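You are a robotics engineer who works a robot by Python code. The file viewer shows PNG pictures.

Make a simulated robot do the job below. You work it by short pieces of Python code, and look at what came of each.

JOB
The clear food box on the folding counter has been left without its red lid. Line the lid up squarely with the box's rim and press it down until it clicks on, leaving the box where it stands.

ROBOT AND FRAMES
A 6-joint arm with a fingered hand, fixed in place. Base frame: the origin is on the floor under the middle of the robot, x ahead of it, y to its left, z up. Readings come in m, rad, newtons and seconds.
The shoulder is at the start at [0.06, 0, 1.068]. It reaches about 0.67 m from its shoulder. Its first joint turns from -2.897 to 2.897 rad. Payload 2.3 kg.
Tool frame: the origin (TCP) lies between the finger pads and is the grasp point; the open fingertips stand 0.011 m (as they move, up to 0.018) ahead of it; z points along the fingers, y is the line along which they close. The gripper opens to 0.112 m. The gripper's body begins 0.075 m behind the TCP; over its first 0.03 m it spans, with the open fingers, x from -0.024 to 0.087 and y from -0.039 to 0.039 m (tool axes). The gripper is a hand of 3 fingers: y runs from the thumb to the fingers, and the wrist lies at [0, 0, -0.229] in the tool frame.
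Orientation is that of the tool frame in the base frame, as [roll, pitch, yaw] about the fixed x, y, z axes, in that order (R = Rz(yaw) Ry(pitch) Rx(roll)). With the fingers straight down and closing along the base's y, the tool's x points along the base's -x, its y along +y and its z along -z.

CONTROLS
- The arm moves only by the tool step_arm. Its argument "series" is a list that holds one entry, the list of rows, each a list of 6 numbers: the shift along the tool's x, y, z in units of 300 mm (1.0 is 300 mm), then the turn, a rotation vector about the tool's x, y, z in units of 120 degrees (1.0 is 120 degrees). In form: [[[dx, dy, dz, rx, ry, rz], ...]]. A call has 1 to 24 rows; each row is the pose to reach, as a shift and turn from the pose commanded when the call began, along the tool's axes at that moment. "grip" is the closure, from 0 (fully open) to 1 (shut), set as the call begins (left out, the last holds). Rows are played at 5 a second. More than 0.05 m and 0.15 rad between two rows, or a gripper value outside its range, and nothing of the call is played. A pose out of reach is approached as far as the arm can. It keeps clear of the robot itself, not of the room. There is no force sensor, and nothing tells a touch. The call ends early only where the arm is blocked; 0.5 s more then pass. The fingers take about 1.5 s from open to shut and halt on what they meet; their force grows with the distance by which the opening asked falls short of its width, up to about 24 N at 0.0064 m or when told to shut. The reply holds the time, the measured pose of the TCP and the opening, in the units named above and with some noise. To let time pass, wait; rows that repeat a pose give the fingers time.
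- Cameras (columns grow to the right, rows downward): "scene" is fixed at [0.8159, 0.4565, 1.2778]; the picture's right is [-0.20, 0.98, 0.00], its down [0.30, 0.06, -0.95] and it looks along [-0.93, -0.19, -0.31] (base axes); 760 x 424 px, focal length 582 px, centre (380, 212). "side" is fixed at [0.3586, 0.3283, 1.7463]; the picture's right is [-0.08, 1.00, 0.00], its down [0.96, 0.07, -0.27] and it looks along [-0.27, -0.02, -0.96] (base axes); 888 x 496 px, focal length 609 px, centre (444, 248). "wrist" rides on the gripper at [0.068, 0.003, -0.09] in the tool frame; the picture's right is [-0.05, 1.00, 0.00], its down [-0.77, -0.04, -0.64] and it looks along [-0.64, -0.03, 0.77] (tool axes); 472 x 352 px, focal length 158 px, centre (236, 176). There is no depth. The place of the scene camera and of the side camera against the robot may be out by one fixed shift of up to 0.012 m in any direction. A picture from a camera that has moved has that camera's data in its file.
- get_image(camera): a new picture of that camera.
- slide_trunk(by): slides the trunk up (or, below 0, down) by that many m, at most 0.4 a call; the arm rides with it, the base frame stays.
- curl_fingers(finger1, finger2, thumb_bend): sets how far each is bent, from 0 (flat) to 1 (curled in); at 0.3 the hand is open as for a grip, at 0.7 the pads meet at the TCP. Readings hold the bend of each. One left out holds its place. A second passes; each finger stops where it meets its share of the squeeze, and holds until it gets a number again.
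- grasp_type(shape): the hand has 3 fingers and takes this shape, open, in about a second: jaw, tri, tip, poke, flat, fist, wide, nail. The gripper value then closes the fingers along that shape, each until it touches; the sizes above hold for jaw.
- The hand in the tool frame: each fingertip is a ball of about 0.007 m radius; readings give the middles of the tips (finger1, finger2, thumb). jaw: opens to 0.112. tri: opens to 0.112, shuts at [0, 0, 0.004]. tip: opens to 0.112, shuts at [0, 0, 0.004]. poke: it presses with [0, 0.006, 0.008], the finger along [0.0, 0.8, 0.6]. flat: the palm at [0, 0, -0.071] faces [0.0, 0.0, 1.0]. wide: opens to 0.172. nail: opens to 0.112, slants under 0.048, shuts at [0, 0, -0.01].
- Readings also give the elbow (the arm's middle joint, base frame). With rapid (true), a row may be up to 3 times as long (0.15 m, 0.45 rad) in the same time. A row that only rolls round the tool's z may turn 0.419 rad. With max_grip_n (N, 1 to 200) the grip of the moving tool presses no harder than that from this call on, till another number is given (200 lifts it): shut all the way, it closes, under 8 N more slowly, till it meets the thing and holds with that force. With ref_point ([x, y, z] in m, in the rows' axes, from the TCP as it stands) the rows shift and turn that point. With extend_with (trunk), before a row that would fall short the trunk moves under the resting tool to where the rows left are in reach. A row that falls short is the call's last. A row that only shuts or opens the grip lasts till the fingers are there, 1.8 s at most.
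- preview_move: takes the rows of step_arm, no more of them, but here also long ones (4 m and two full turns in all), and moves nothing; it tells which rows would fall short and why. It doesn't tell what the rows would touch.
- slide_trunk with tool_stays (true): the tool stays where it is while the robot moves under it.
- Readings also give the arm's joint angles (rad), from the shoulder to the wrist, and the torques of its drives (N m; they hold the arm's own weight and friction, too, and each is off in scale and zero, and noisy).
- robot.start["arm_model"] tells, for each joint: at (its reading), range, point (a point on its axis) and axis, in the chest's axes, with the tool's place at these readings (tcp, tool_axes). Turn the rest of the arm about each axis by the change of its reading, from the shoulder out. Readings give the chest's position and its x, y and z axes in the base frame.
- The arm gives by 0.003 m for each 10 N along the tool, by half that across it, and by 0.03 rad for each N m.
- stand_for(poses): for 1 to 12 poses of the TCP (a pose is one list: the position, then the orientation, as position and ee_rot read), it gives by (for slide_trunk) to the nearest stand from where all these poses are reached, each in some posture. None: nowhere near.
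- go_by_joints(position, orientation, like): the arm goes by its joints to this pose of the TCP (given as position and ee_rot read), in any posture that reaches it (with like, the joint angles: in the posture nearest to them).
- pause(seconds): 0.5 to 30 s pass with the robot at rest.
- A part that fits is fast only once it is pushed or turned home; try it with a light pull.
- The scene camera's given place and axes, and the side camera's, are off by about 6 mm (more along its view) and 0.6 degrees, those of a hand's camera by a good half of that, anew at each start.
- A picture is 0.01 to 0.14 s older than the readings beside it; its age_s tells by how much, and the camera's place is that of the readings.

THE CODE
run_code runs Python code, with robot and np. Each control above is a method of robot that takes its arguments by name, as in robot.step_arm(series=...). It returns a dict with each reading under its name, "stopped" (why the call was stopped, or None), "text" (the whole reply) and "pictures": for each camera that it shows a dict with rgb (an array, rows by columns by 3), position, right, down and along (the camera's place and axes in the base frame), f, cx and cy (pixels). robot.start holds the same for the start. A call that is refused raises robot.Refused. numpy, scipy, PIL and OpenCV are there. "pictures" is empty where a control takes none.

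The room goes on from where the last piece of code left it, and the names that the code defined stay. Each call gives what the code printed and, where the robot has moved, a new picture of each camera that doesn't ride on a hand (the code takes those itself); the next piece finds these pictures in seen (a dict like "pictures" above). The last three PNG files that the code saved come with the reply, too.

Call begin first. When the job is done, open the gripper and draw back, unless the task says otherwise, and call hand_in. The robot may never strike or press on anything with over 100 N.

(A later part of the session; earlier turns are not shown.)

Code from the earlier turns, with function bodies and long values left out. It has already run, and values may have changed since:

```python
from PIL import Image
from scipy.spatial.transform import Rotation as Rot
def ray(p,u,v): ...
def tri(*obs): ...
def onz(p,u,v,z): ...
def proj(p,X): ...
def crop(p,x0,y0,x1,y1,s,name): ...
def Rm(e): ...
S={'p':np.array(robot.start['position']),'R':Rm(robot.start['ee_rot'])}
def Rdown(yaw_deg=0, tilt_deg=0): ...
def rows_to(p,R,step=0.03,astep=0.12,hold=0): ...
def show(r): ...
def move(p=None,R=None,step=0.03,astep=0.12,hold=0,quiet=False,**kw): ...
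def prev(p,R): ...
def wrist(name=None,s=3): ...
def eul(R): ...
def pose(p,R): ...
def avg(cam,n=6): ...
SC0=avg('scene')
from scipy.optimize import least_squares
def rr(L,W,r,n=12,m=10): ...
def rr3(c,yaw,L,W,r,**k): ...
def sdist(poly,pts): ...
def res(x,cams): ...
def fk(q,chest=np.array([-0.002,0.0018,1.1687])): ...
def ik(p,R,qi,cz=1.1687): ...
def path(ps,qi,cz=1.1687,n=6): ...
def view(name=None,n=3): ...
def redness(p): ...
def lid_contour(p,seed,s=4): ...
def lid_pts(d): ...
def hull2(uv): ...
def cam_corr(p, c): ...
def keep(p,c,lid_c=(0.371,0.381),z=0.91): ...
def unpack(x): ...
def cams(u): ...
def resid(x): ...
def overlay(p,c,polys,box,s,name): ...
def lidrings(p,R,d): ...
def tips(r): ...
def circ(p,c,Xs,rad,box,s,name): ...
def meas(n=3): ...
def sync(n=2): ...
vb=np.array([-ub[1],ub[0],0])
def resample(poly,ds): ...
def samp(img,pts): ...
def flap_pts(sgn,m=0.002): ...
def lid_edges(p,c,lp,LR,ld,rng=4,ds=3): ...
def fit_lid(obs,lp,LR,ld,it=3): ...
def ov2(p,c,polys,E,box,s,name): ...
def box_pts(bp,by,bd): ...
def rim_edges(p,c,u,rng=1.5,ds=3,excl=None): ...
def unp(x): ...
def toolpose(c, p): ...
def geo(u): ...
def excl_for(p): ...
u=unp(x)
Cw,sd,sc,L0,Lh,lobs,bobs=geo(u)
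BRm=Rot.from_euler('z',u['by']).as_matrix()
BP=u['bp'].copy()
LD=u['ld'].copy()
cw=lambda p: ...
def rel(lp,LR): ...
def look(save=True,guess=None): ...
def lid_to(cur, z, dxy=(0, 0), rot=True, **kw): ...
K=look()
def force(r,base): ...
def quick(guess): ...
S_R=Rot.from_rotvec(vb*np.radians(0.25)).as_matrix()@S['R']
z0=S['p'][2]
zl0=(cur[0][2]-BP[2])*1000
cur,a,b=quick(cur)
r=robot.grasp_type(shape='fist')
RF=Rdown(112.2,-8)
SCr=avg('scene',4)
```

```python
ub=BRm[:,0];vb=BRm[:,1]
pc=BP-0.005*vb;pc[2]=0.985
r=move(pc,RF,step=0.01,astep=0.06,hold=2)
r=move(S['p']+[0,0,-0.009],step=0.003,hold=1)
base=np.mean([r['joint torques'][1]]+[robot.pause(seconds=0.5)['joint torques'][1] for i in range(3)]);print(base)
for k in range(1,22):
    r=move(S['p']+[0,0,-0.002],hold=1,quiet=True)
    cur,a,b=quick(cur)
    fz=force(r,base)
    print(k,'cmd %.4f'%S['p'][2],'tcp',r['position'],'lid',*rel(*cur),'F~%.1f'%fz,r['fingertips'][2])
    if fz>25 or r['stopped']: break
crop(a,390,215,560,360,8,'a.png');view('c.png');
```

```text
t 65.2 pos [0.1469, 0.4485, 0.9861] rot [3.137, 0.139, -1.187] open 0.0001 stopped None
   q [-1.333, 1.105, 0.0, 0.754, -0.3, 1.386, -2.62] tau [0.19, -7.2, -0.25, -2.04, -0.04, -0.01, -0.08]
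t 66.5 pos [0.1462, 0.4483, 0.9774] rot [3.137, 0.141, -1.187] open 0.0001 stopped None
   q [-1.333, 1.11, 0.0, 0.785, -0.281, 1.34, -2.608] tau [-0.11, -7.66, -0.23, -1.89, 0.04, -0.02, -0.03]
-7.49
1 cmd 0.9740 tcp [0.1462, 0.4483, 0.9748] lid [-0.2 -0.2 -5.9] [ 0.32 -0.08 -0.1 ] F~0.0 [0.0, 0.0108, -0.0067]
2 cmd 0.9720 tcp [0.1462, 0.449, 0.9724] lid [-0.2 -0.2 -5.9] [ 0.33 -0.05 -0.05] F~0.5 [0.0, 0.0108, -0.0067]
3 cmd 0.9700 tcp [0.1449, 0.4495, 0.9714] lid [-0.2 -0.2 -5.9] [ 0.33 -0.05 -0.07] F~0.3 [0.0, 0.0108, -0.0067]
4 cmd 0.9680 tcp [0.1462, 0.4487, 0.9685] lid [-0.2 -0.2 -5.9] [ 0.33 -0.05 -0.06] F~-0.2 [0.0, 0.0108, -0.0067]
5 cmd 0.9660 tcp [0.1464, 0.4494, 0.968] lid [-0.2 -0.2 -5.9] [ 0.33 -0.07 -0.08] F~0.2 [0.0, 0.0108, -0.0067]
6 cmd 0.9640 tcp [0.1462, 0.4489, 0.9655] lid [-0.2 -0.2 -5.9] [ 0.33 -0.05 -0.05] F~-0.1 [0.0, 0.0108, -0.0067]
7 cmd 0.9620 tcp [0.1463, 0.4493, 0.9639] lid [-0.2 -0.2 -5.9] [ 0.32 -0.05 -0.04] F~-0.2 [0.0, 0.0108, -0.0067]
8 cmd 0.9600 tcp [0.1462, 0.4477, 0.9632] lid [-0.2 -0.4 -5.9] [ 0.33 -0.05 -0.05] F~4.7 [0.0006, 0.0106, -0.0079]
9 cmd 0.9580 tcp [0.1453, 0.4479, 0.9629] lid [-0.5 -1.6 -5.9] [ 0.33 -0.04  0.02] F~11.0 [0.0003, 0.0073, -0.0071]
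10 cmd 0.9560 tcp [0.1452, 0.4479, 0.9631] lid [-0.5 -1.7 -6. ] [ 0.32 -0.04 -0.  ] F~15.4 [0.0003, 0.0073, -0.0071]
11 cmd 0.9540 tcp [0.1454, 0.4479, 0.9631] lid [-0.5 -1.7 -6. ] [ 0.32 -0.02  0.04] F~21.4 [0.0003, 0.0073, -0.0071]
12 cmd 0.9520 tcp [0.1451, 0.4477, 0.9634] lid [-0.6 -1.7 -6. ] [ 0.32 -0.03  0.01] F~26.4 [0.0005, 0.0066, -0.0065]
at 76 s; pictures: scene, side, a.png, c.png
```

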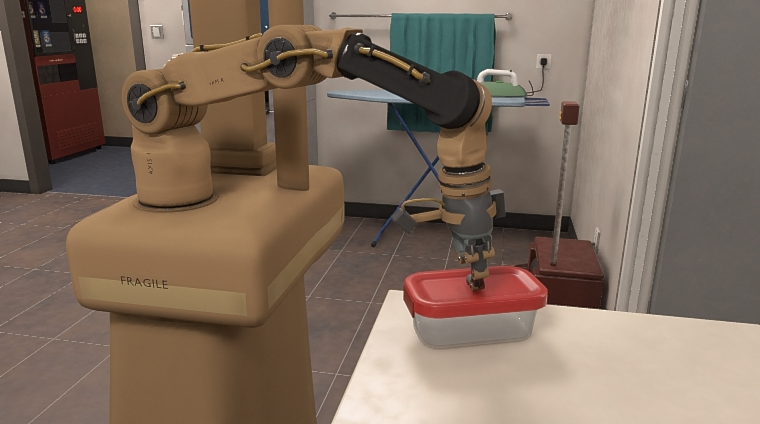

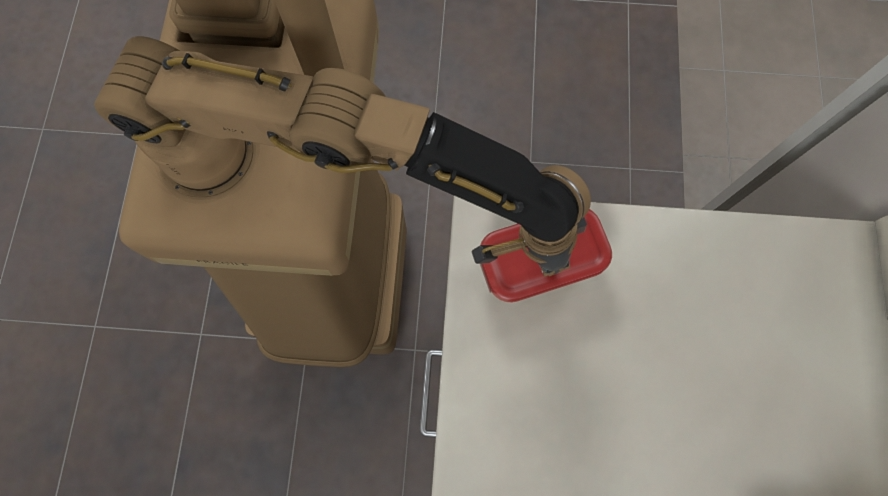

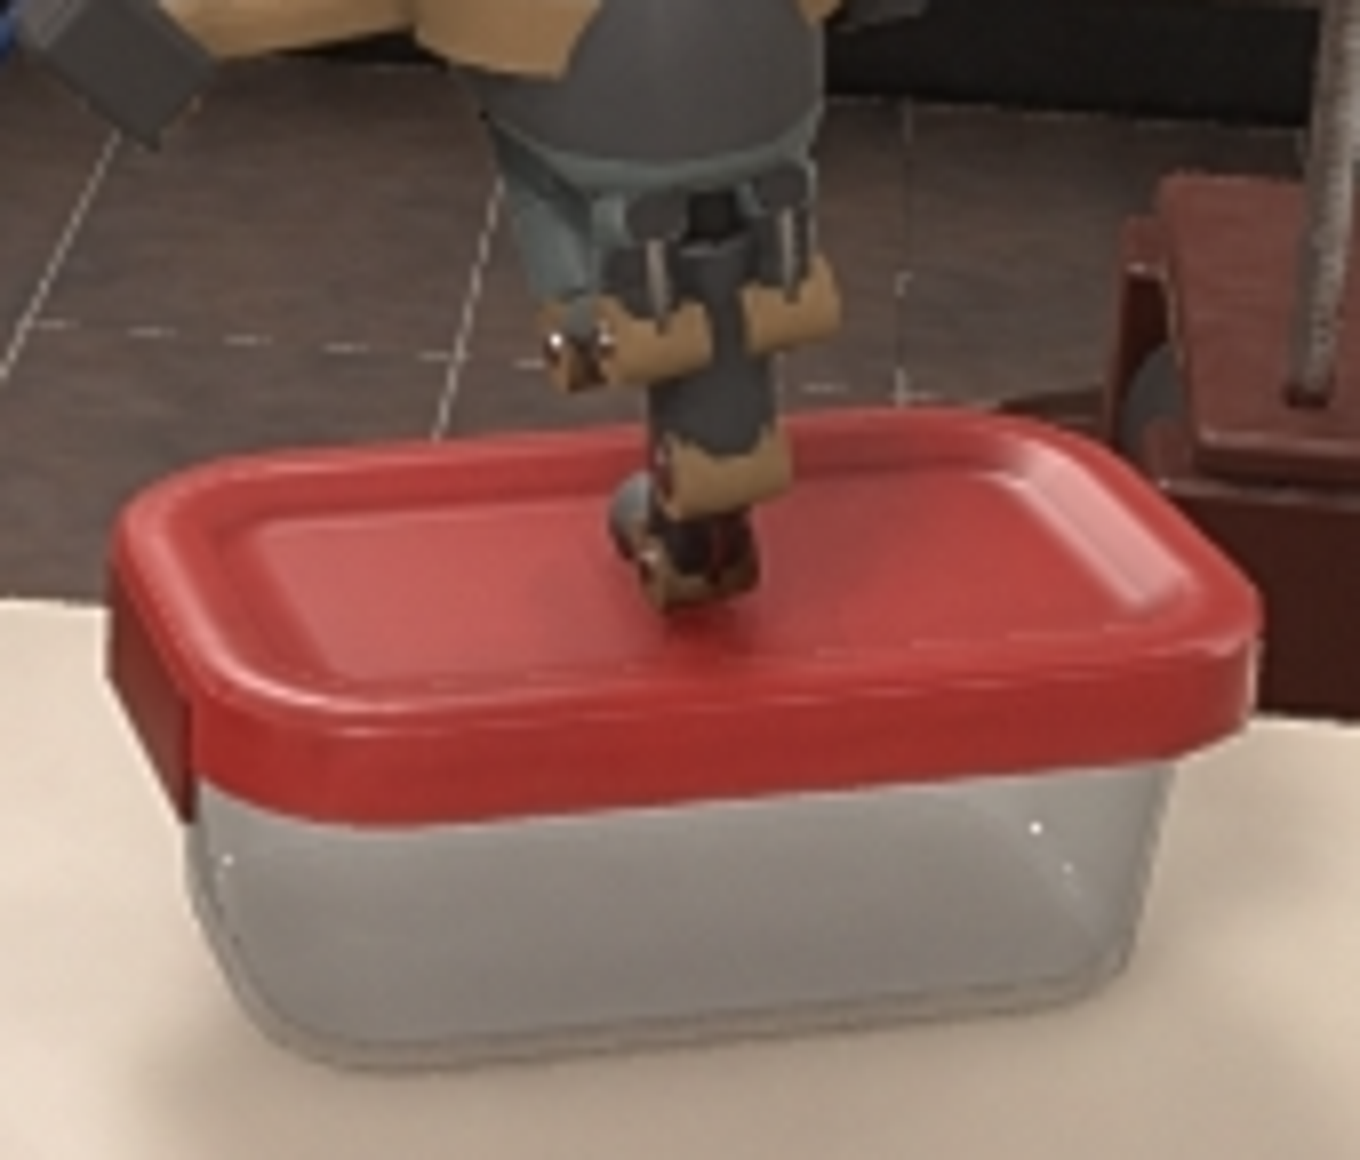

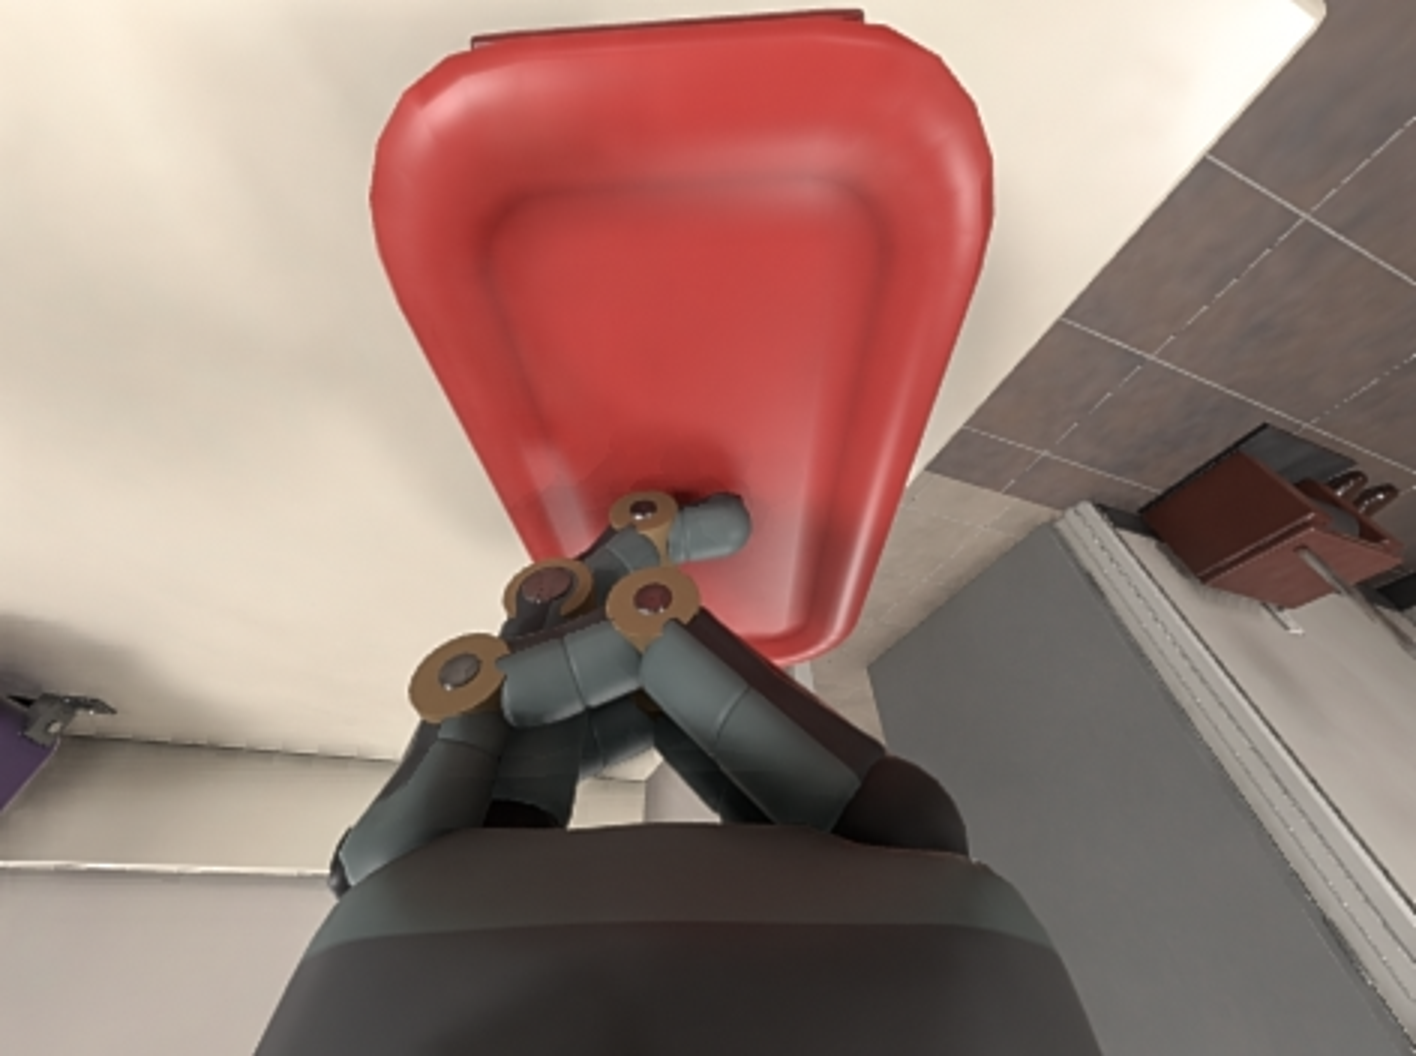

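```python
r=move(S['p']+[0,0,0.025],step=0.005,hold=1)
SCq=avg('scene',4);SDq=avg('side',4)
lp,LR,E,fun=fit_lid([(SCq,sc),(SDq,sd)],*cur,LD);cur=(lp,LR);print('lid',*rel(*cur))
def box_shift(a,ref):
    # shift of the box's foot outline in the scene picture, as a shift in the box's axes (mm)
    g0=ref['f32'].mean(-1);g1=a['f32'].mean(-1)
    foot=rr3(np.array([BP[0],BP[1],0.8995]),u['by'],0.146,0.075,0.02,n=10,m=25)
    uv=proj(sc,foot);m=(uv[:,1]>326)&(((foot-BP)@vb<-0.01))
    foot=foot[m]
    off=np.array([(i,j) for i in(-2,-1,0,1,2) for j in(-2,-1,0,1,2,3,4)])
    base_=samp(g0,proj(sc,foot)[:,None]+off)
    def f(d):
        q=samp(g1,proj(sc,foot+d[0]*ub/1000+d[1]*vb/1000)[:,None]+off)
        dd=(q-q.mean(1,keepdims=True))-d[2]*(base_-base_.mean(1,keepdims=True));return dd.ravel()
    return least_squares(f,[0.01,0.01,1],diff_step=None,x_scale=[1,1,0.1],loss='soft_l1').x
print('box: after release',box_shift(SCr,SC0),'now',box_shift(SCq,SC0),box_shift(SCq,SCr))
im=np.vstack([np.array(Image.fromarray(p['rgb'][290:355,395:555]).resize((1280,520),Image.BICUBIC)) for p in(SCr,SCq)]);Image.fromarray(im).save('a.png')
```

```text
t 77.8 pos [0.1471, 0.4496, 0.9781] rot [3.135, 0.139, -1.185] open 0.0001 stopped None
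   q [-1.333, 1.115, 0.0, 0.77, -0.288, 1.354, -2.611] tau [-0.08, -7.43, -0.26, -2.03, 0.03, -0.05, -0.03]
lid [  0.  -14.7  -5.9] [ 0.29 -0.08  0.14]
box: after release [0.01 0.01 1.  ] now [-0.1699  0.0229 -0.1326] [-0.0517  0.0048 -0.1431]
at 78 s; pictures: scene, side, a.png
```

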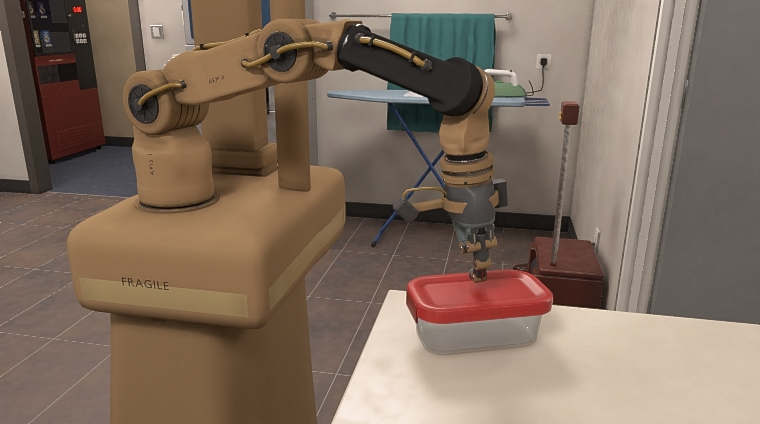

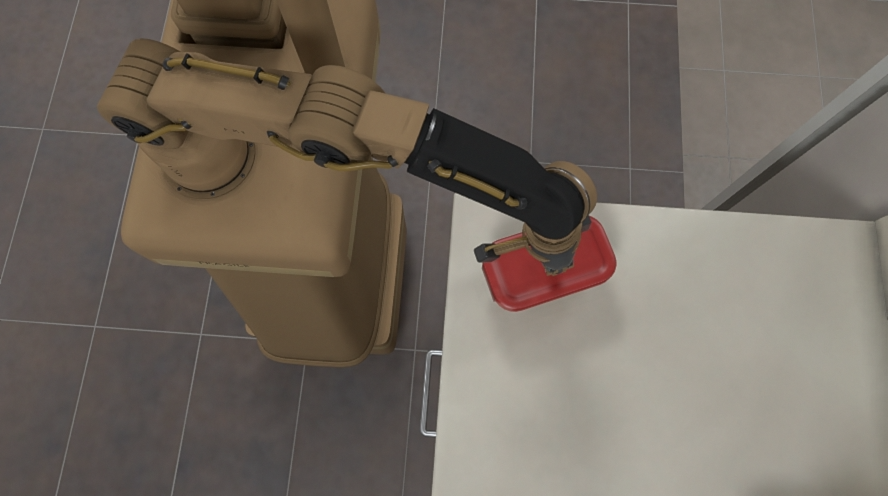

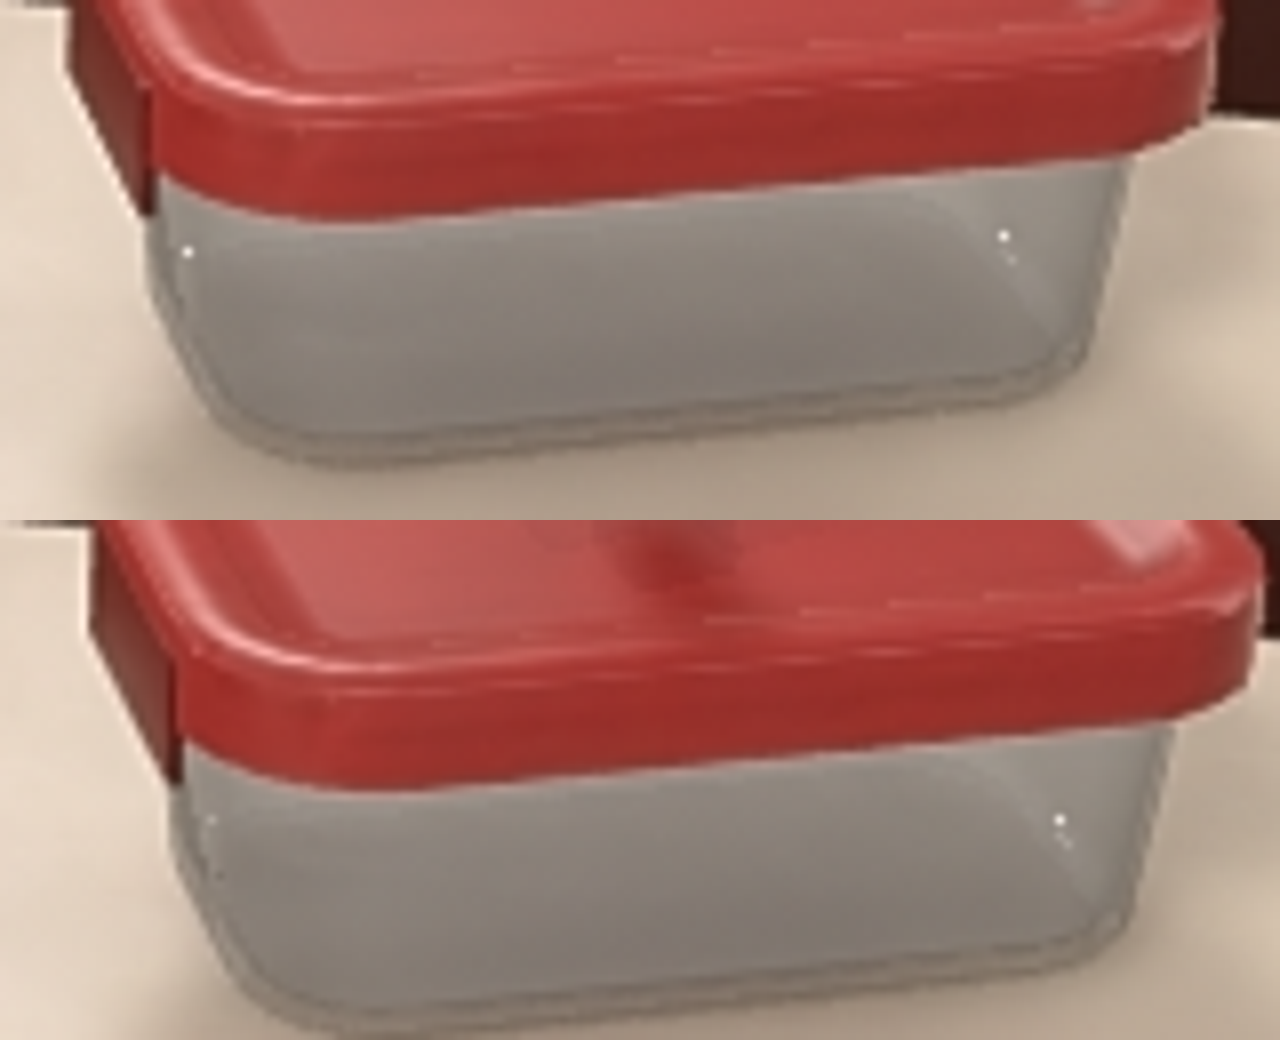

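```python
r=move(S['p']+[0,0,0.04],step=0.01,hold=1)
r=robot.grasp_type(shape='jaw');print(r['fingertips'],r['opening'])
a=avg('scene',2);b=avg('side',2)
lp,LR,E,fun=fit_lid([(a,sc),(b,sd)],*cur,LD);cur=(lp,LR);print('lid',lp,*rel(*cur))
RH=Rdown(112.3,-10)
sync()
tg=np.array([lp[0],lp[1],0])-0.001*ub
r=move([tg[0],tg[1],0.985],RH,step=0.01,hold=2)
print(tips(r))
W=view('c.png')
l2=fit_lid([(W,cw(W)),(a,sc),(b,sd)],*cur,LD);print(*rel(l2[0],l2[1]))
```

```text
t 79.2 pos [0.1459, 0.4488, 1.0184] rot [3.135, 0.139, -1.185] open 0.0001 stopped None
   q [-1.333, 1.07, 0.0, 0.672, -0.358, 1.531, -2.662] tau [0.04, -7.12, -0.3, -2.02, 0.02, -0.03, -0.05]
[[0.0095, -0.0338, -0.0215], [-0.011, -0.0345, -0.0213], [0.0004, -0.0192, 0.0107]] 0.0476
lid [0.154  0.4531 0.9503] [  0.1 -14.7  -5.9] [ 0.3  -0.05  0.24]
t 85.0 pos [0.1548, 0.4525, 0.9848] rot [-3.141, 0.174, -1.183] open 0.1106 stopped None
   q [-1.307, 1.094, 0.0, 0.787, -0.255, 1.323, -2.635] tau [-0.18, -7.84, -0.23, -1.82, 0.01, -0.06, -0.01]
[[0.1005 0.4213 0.9793]
 [0.0937 0.4392 0.9815]
 [0.2141 0.4777 0.9832]]
[  0.8 -14.6  -6.4] [ 0.22 -0.11  0.39]
at 85 s; pictures: scene, side, c.png
```

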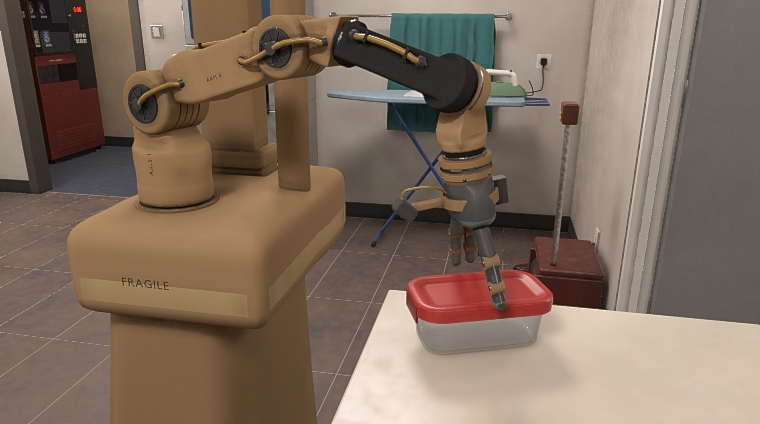

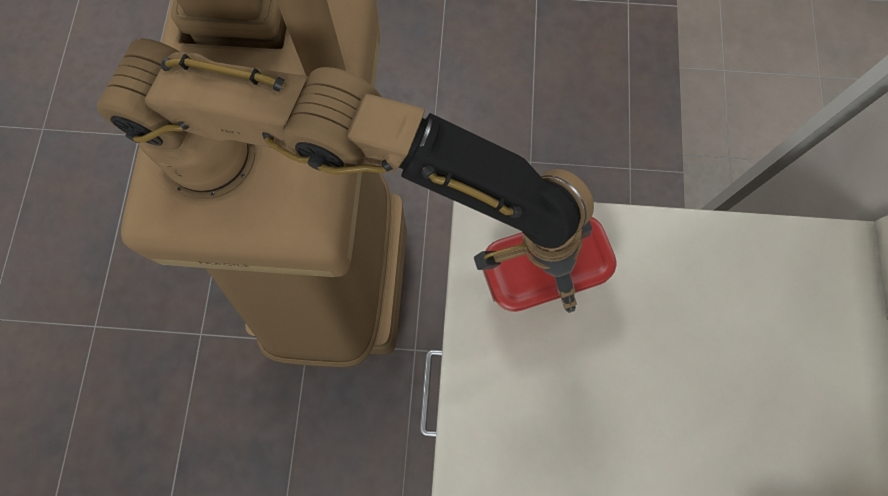

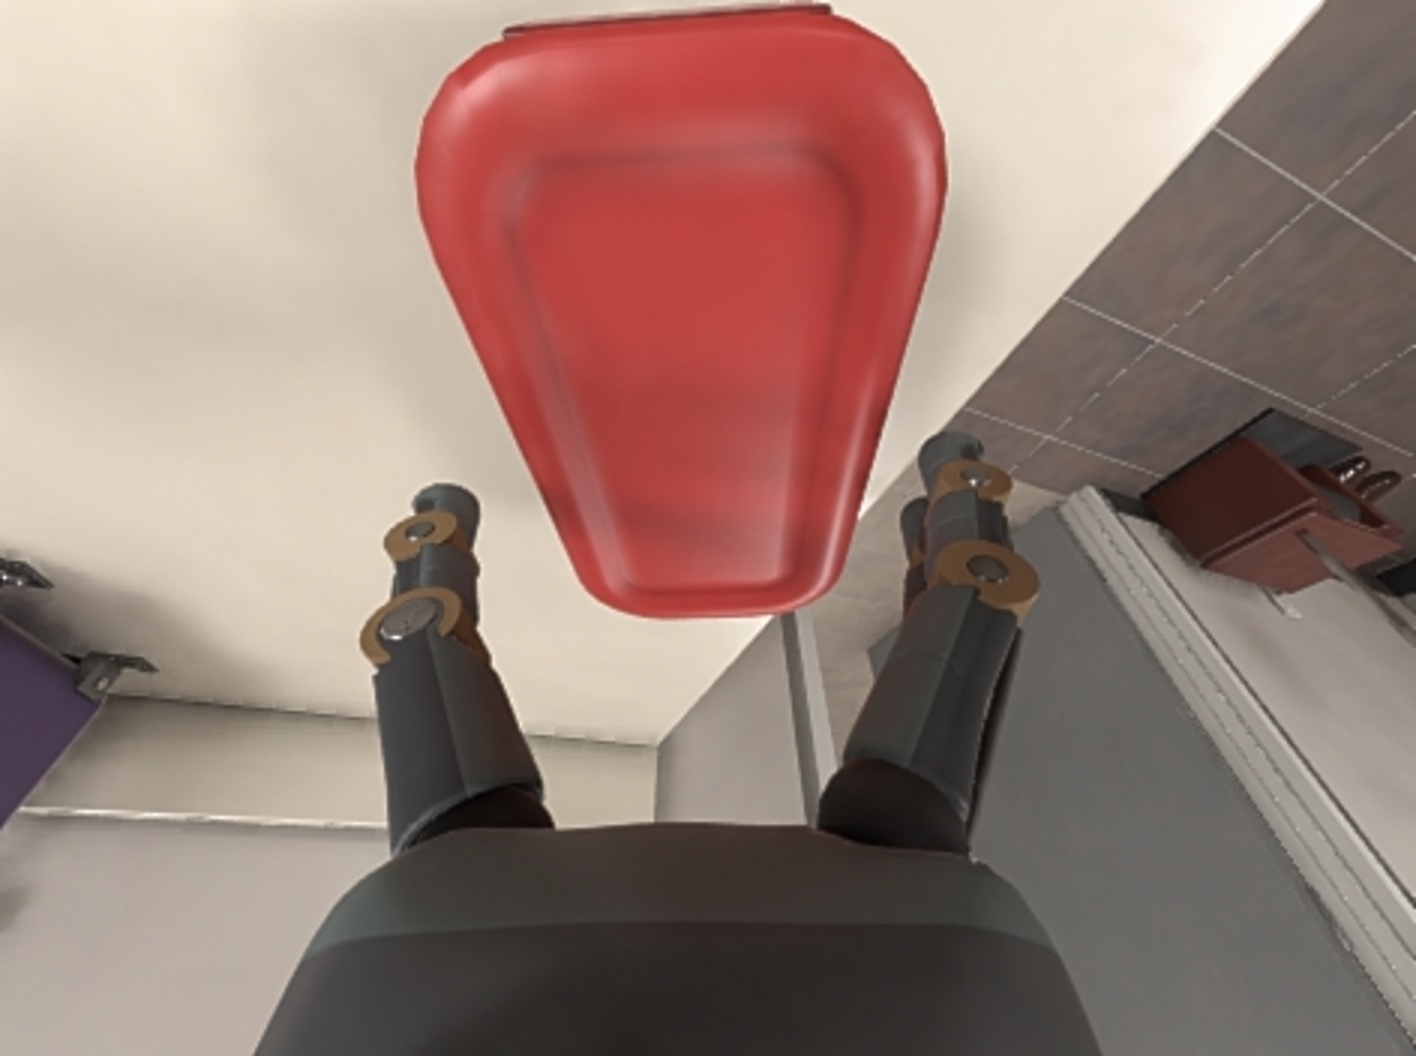

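```python
r=move([tg[0]-0.0005,tg[1],0.962],RH,step=0.006,hold=2);print(tips(r))
r=move(hold=9,grip=0.35,max_grip_n=10);print(tips(r))
A0=avg('scene',3);B0=avg('side',2)
lp,LR,E,fun=fit_lid([(A0,sc),(B0,sd)],*cur,LD);cur=(lp,LR);print('lid',*rel(*cur))
r=move(S['p']+[0,0,0.005],step=0.001,hold=2)
A1=avg('scene',3);B1=avg('side',2)
lp,LR,E,fun=fit_lid([(A1,sc),(B1,sd)],cur[0]+[0,0,0.004],cur[1],LD);cur=(lp,LR);print('lid',*rel(*cur))
im=np.hstack([np.array(Image.fromarray(p['rgb'][265:365,400:480]).resize((720,900),Image.BICUBIC)) for p in(A0,A1)]);Image.fromarray(im).save('a.png')
for p in(A0,A1): print(np.round(p['f32'][340:360,465:475].mean((1,2))))
```

```text
t 86.3 pos [0.1554, 0.4529, 0.9604] rot [-3.141, 0.174, -1.183] open 0.1106 stopped None
   q [-1.309, 1.129, 0.0, 0.827, -0.218, 1.23, -2.613] tau [-0.09, -7.87, -0.26, -1.81, 0.03, -0.05, -0.05]
[[0.1011 0.4217 0.9549]
 [0.0943 0.4396 0.9571]
 [0.2147 0.4781 0.9588]]
t 89.1 pos [0.1554, 0.4531, 0.9607] rot [-3.14, 0.174, -1.183] open 0.0928 stopped None
   q [-1.311, 1.127, 0.0, 0.829, -0.22, 1.23, -2.611] tau [-0.12, -7.52, -0.27, -2.01, 0.07, -0.02, -0.04]
[[0.111  0.4252 0.9546]
 [0.1031 0.4432 0.9571]
 [0.2064 0.4748 0.9575]]
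lid [  0.1 -16.3  -5.8] [ 0.45 -0.05  0.41]
t 90.8 pos [0.1539, 0.4533, 0.9666] rot [-3.141, 0.174, -1.183] open 0.0927 stopped None
   q [-1.309, 1.119, 0.0, 0.824, -0.225, 1.246, -2.616] tau [-0.06, -7.94, -0.19, -2.17, 0.09, -0.07, -0.05]
lid [  0.4 -16.4  -1.2] [ 0.67 -1.16  0.5 ]
[127. 126. 126. 126. 126. 126. 126. 127. 127. 117. 126. 129. 116. 123.
 138. 144. 148. 151. 153. 155.]
[127. 127. 127. 126. 126. 125. 116. 120. 122. 112. 104. 117. 129. 138.
 142. 147. 151. 153. 155. 156.]
at 91 s; pictures: scene, side, a.png
```

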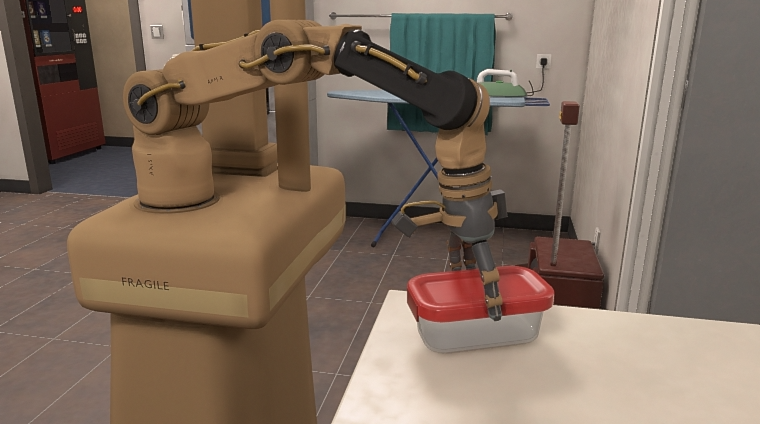

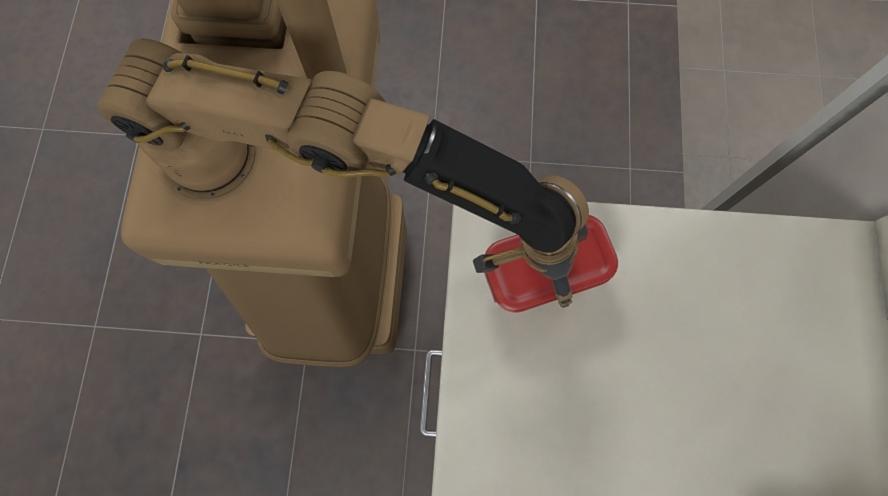

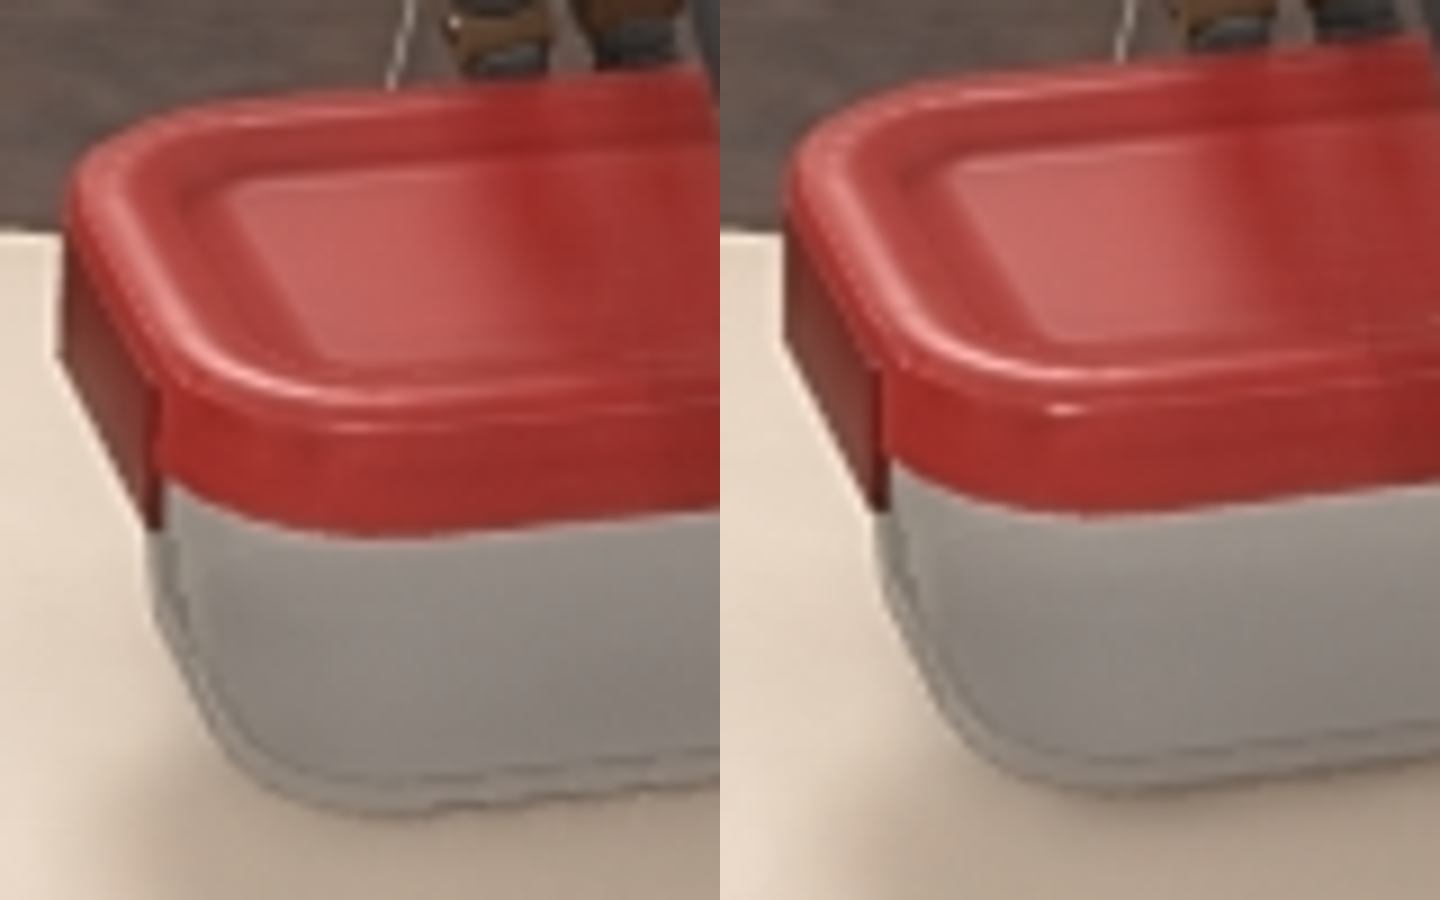

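```python
r=lid_to(cur,BP[2]-0.001,step=0.003,hold=2)
a=avg('scene',2);b=avg('side',2)
lp,LR,E,fun=fit_lid([(a,sc),(b,sd)],BP+[0,0,-0.001],BRm,LD);cur=(lp,LR);print('lid',*rel(*cur))
crop(a,390,235,560,360,8,'a.png')
r=lid_to(cur,BP[2]-0.0064,step=0.0012,hold=2,rot=False)
a=avg('scene',2);b=avg('side',2)
lp,LR,E,fun=fit_lid([(a,sc),(b,sd)],BP+[0,0,-0.006],BRm,LD);cur=(lp,LR);print('lid',*rel(*cur))
crop(a,390,235,560,360,8,'b.png')
```

```text
t 92.5 pos [0.1381, 0.4455, 0.9659] rot [-3.124, 0.157, -1.188] open 0.0927 stopped None
   q [-1.354, 1.052, 0.0, 0.956, -0.23, 1.162, -2.527] tau [0.11, -7.37, -0.19, -2.36, 0.03, -0.01, -0.08]
lid [ 0.3 -0.1 -1.1] [-0.36 -0.32 -0.11]
t 94.0 pos [0.1394, 0.4439, 0.9617] rot [-3.122, 0.157, -1.19] open 0.0926 stopped None
   q [-1.353, 1.058, 0.0, 0.967, -0.222, 1.143, -2.524] tau [-0.02, -7.55, -0.37, -2.2, 0.03, -0.04, -0.07]
lid [-0.7 -0.3 -5.6] [-0.28 -0.02 -0.12]
at 94 s; pictures: scene, side, a.png, b.png
```

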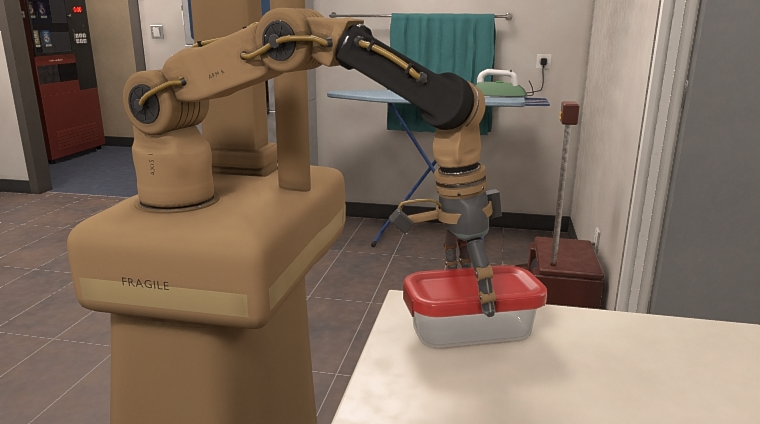

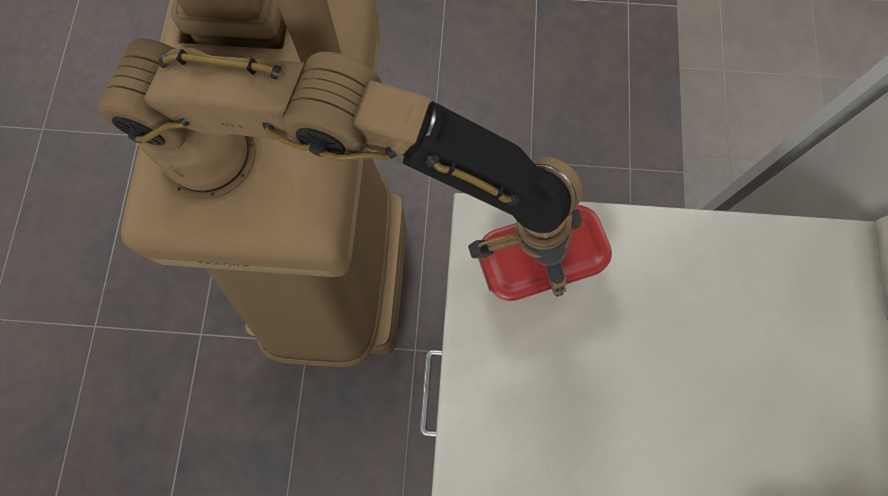

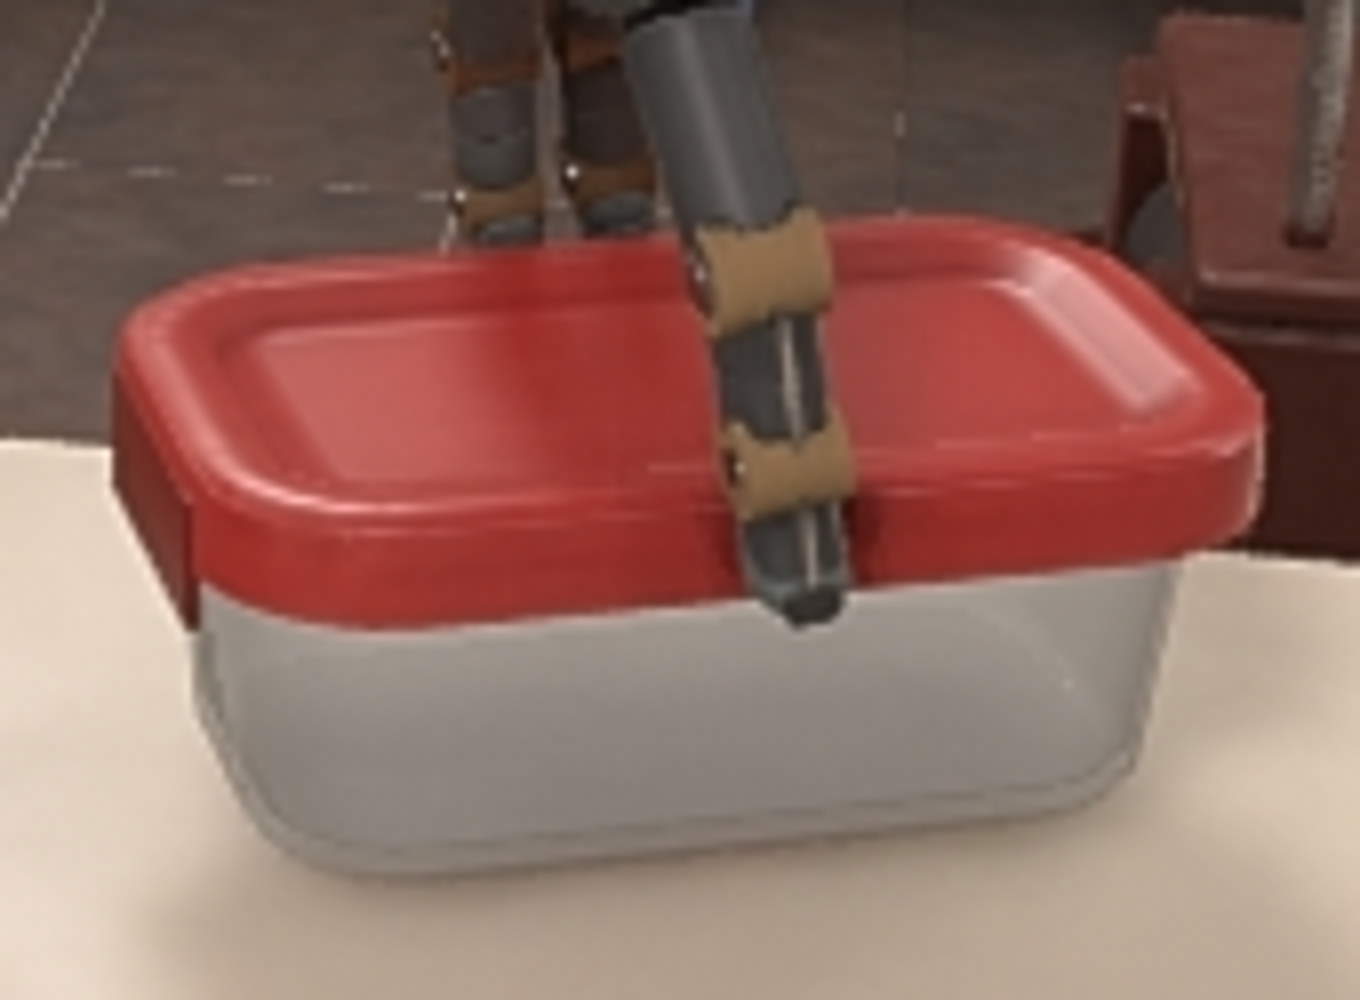

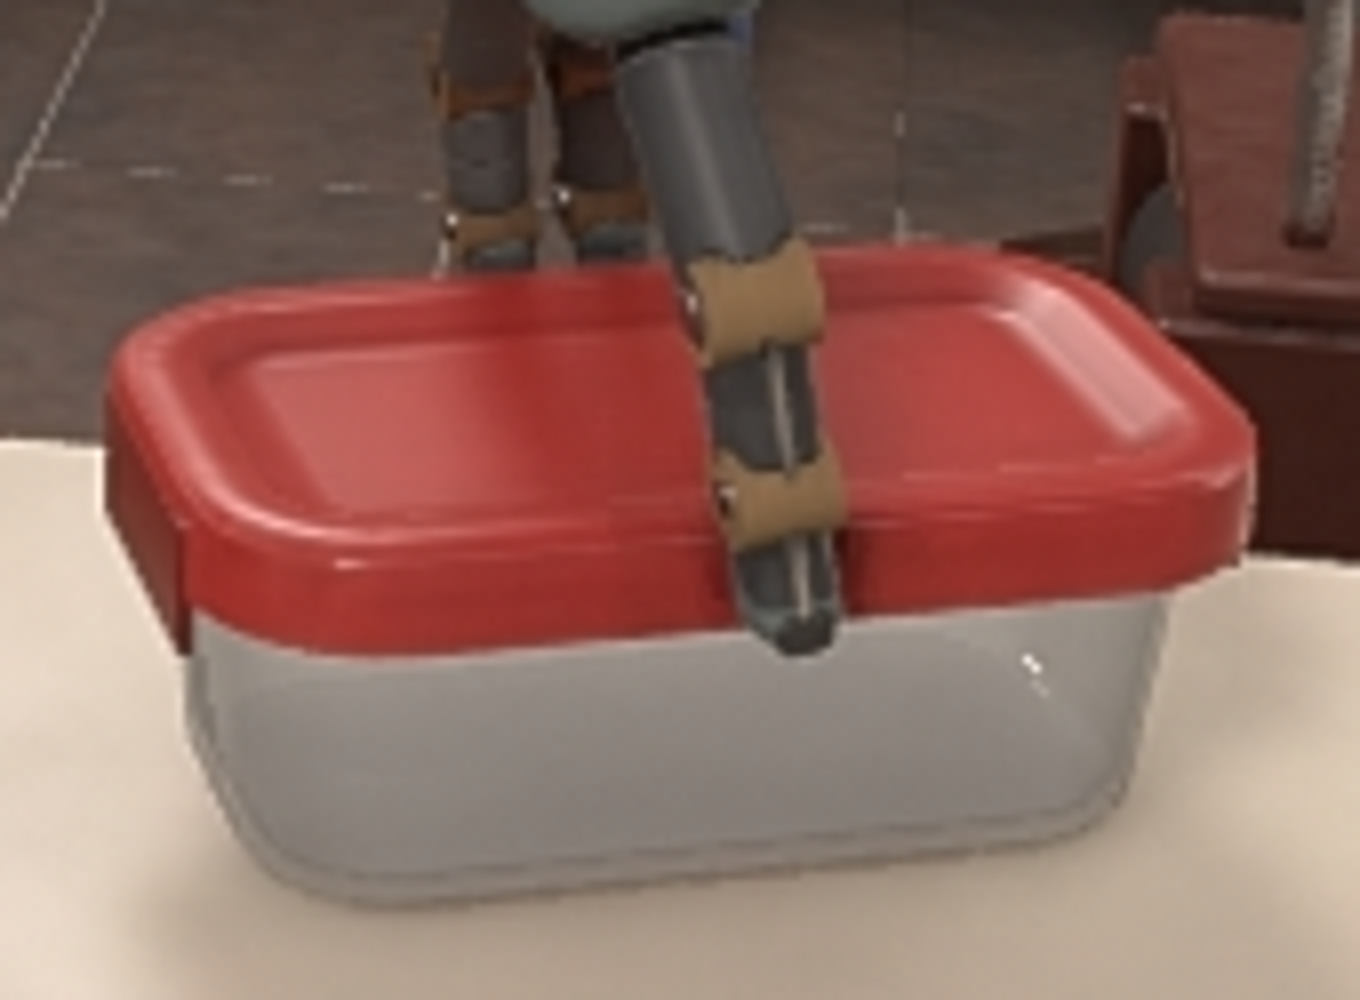

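```python
r=move(hold=6,grip=0.0)
r=move(S['p']+[0,0,0.06],step=0.01,hold=1)
r=move([0.12,0.34,1.13],Rdown(90,-10),step=0.025,hold=2)
robot.pause(seconds=2)
a=avg('scene',4);b=avg('side',3)
lp,LR,E,fun=fit_lid([(a,sc),(b,sd)],BP+[0,0,-0.006],BRm,LD);cur=(lp,LR);print('lid',*rel(*cur))
for p in(SC0,a): print(np.round(p['f32'][336:352,465:475].mean((1,2))))
im=np.vstack([np.array(Image.fromarray(p['rgb'][260:355,395:555]).resize((1120,665),Image.BICUBIC)) for p in(SC0,a)]);Image.fromarray(im).save('a.png')
view('c.png');
```

```text
t 96.4 pos [0.1381, 0.4465, 0.9602] rot [-3.122, 0.157, -1.19] open 0.1113 stopped None
   q [-1.356, 1.063, 0.0, 0.96, -0.223, 1.147, -2.522] tau [-0.07, -7.32, -0.28, -1.86, 0.02, -0.04, -0.05]
t 97.9 pos [0.1391, 0.4449, 1.0214] rot [-3.12, 0.157, -1.188] open 0.1113 stopped None
   q [-1.354, 0.963, 0.0, 0.869, -0.311, 1.377, -2.585] tau [-0.47, -6.81, -0.3, -2.19, -0.04, -0.01, -0.04]
t 99.9 pos [0.1205, 0.34, 1.128] rot [-3.138, 0.176, -1.57] open 0.1113 stopped None
   q [-1.368, 0.274, 0.0, 1.56, -0.34, 1.337, -2.161] tau [-0.37, -4.72, -0.19, -1.96, -0.06, -0.06, -0.03]
lid [ 0.  -0.3 -5.9] [ 0.25 -0.03  0.07]
[142. 141. 141. 141. 142. 135. 147. 158. 153. 152. 181. 184. 185. 187.
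 188. 189.]
[120. 119. 119. 120. 121. 116. 109. 115. 115. 111. 130. 141. 144. 148.
 151. 153.]
at 102 s; pictures: scene, side, a.png, c.png
```

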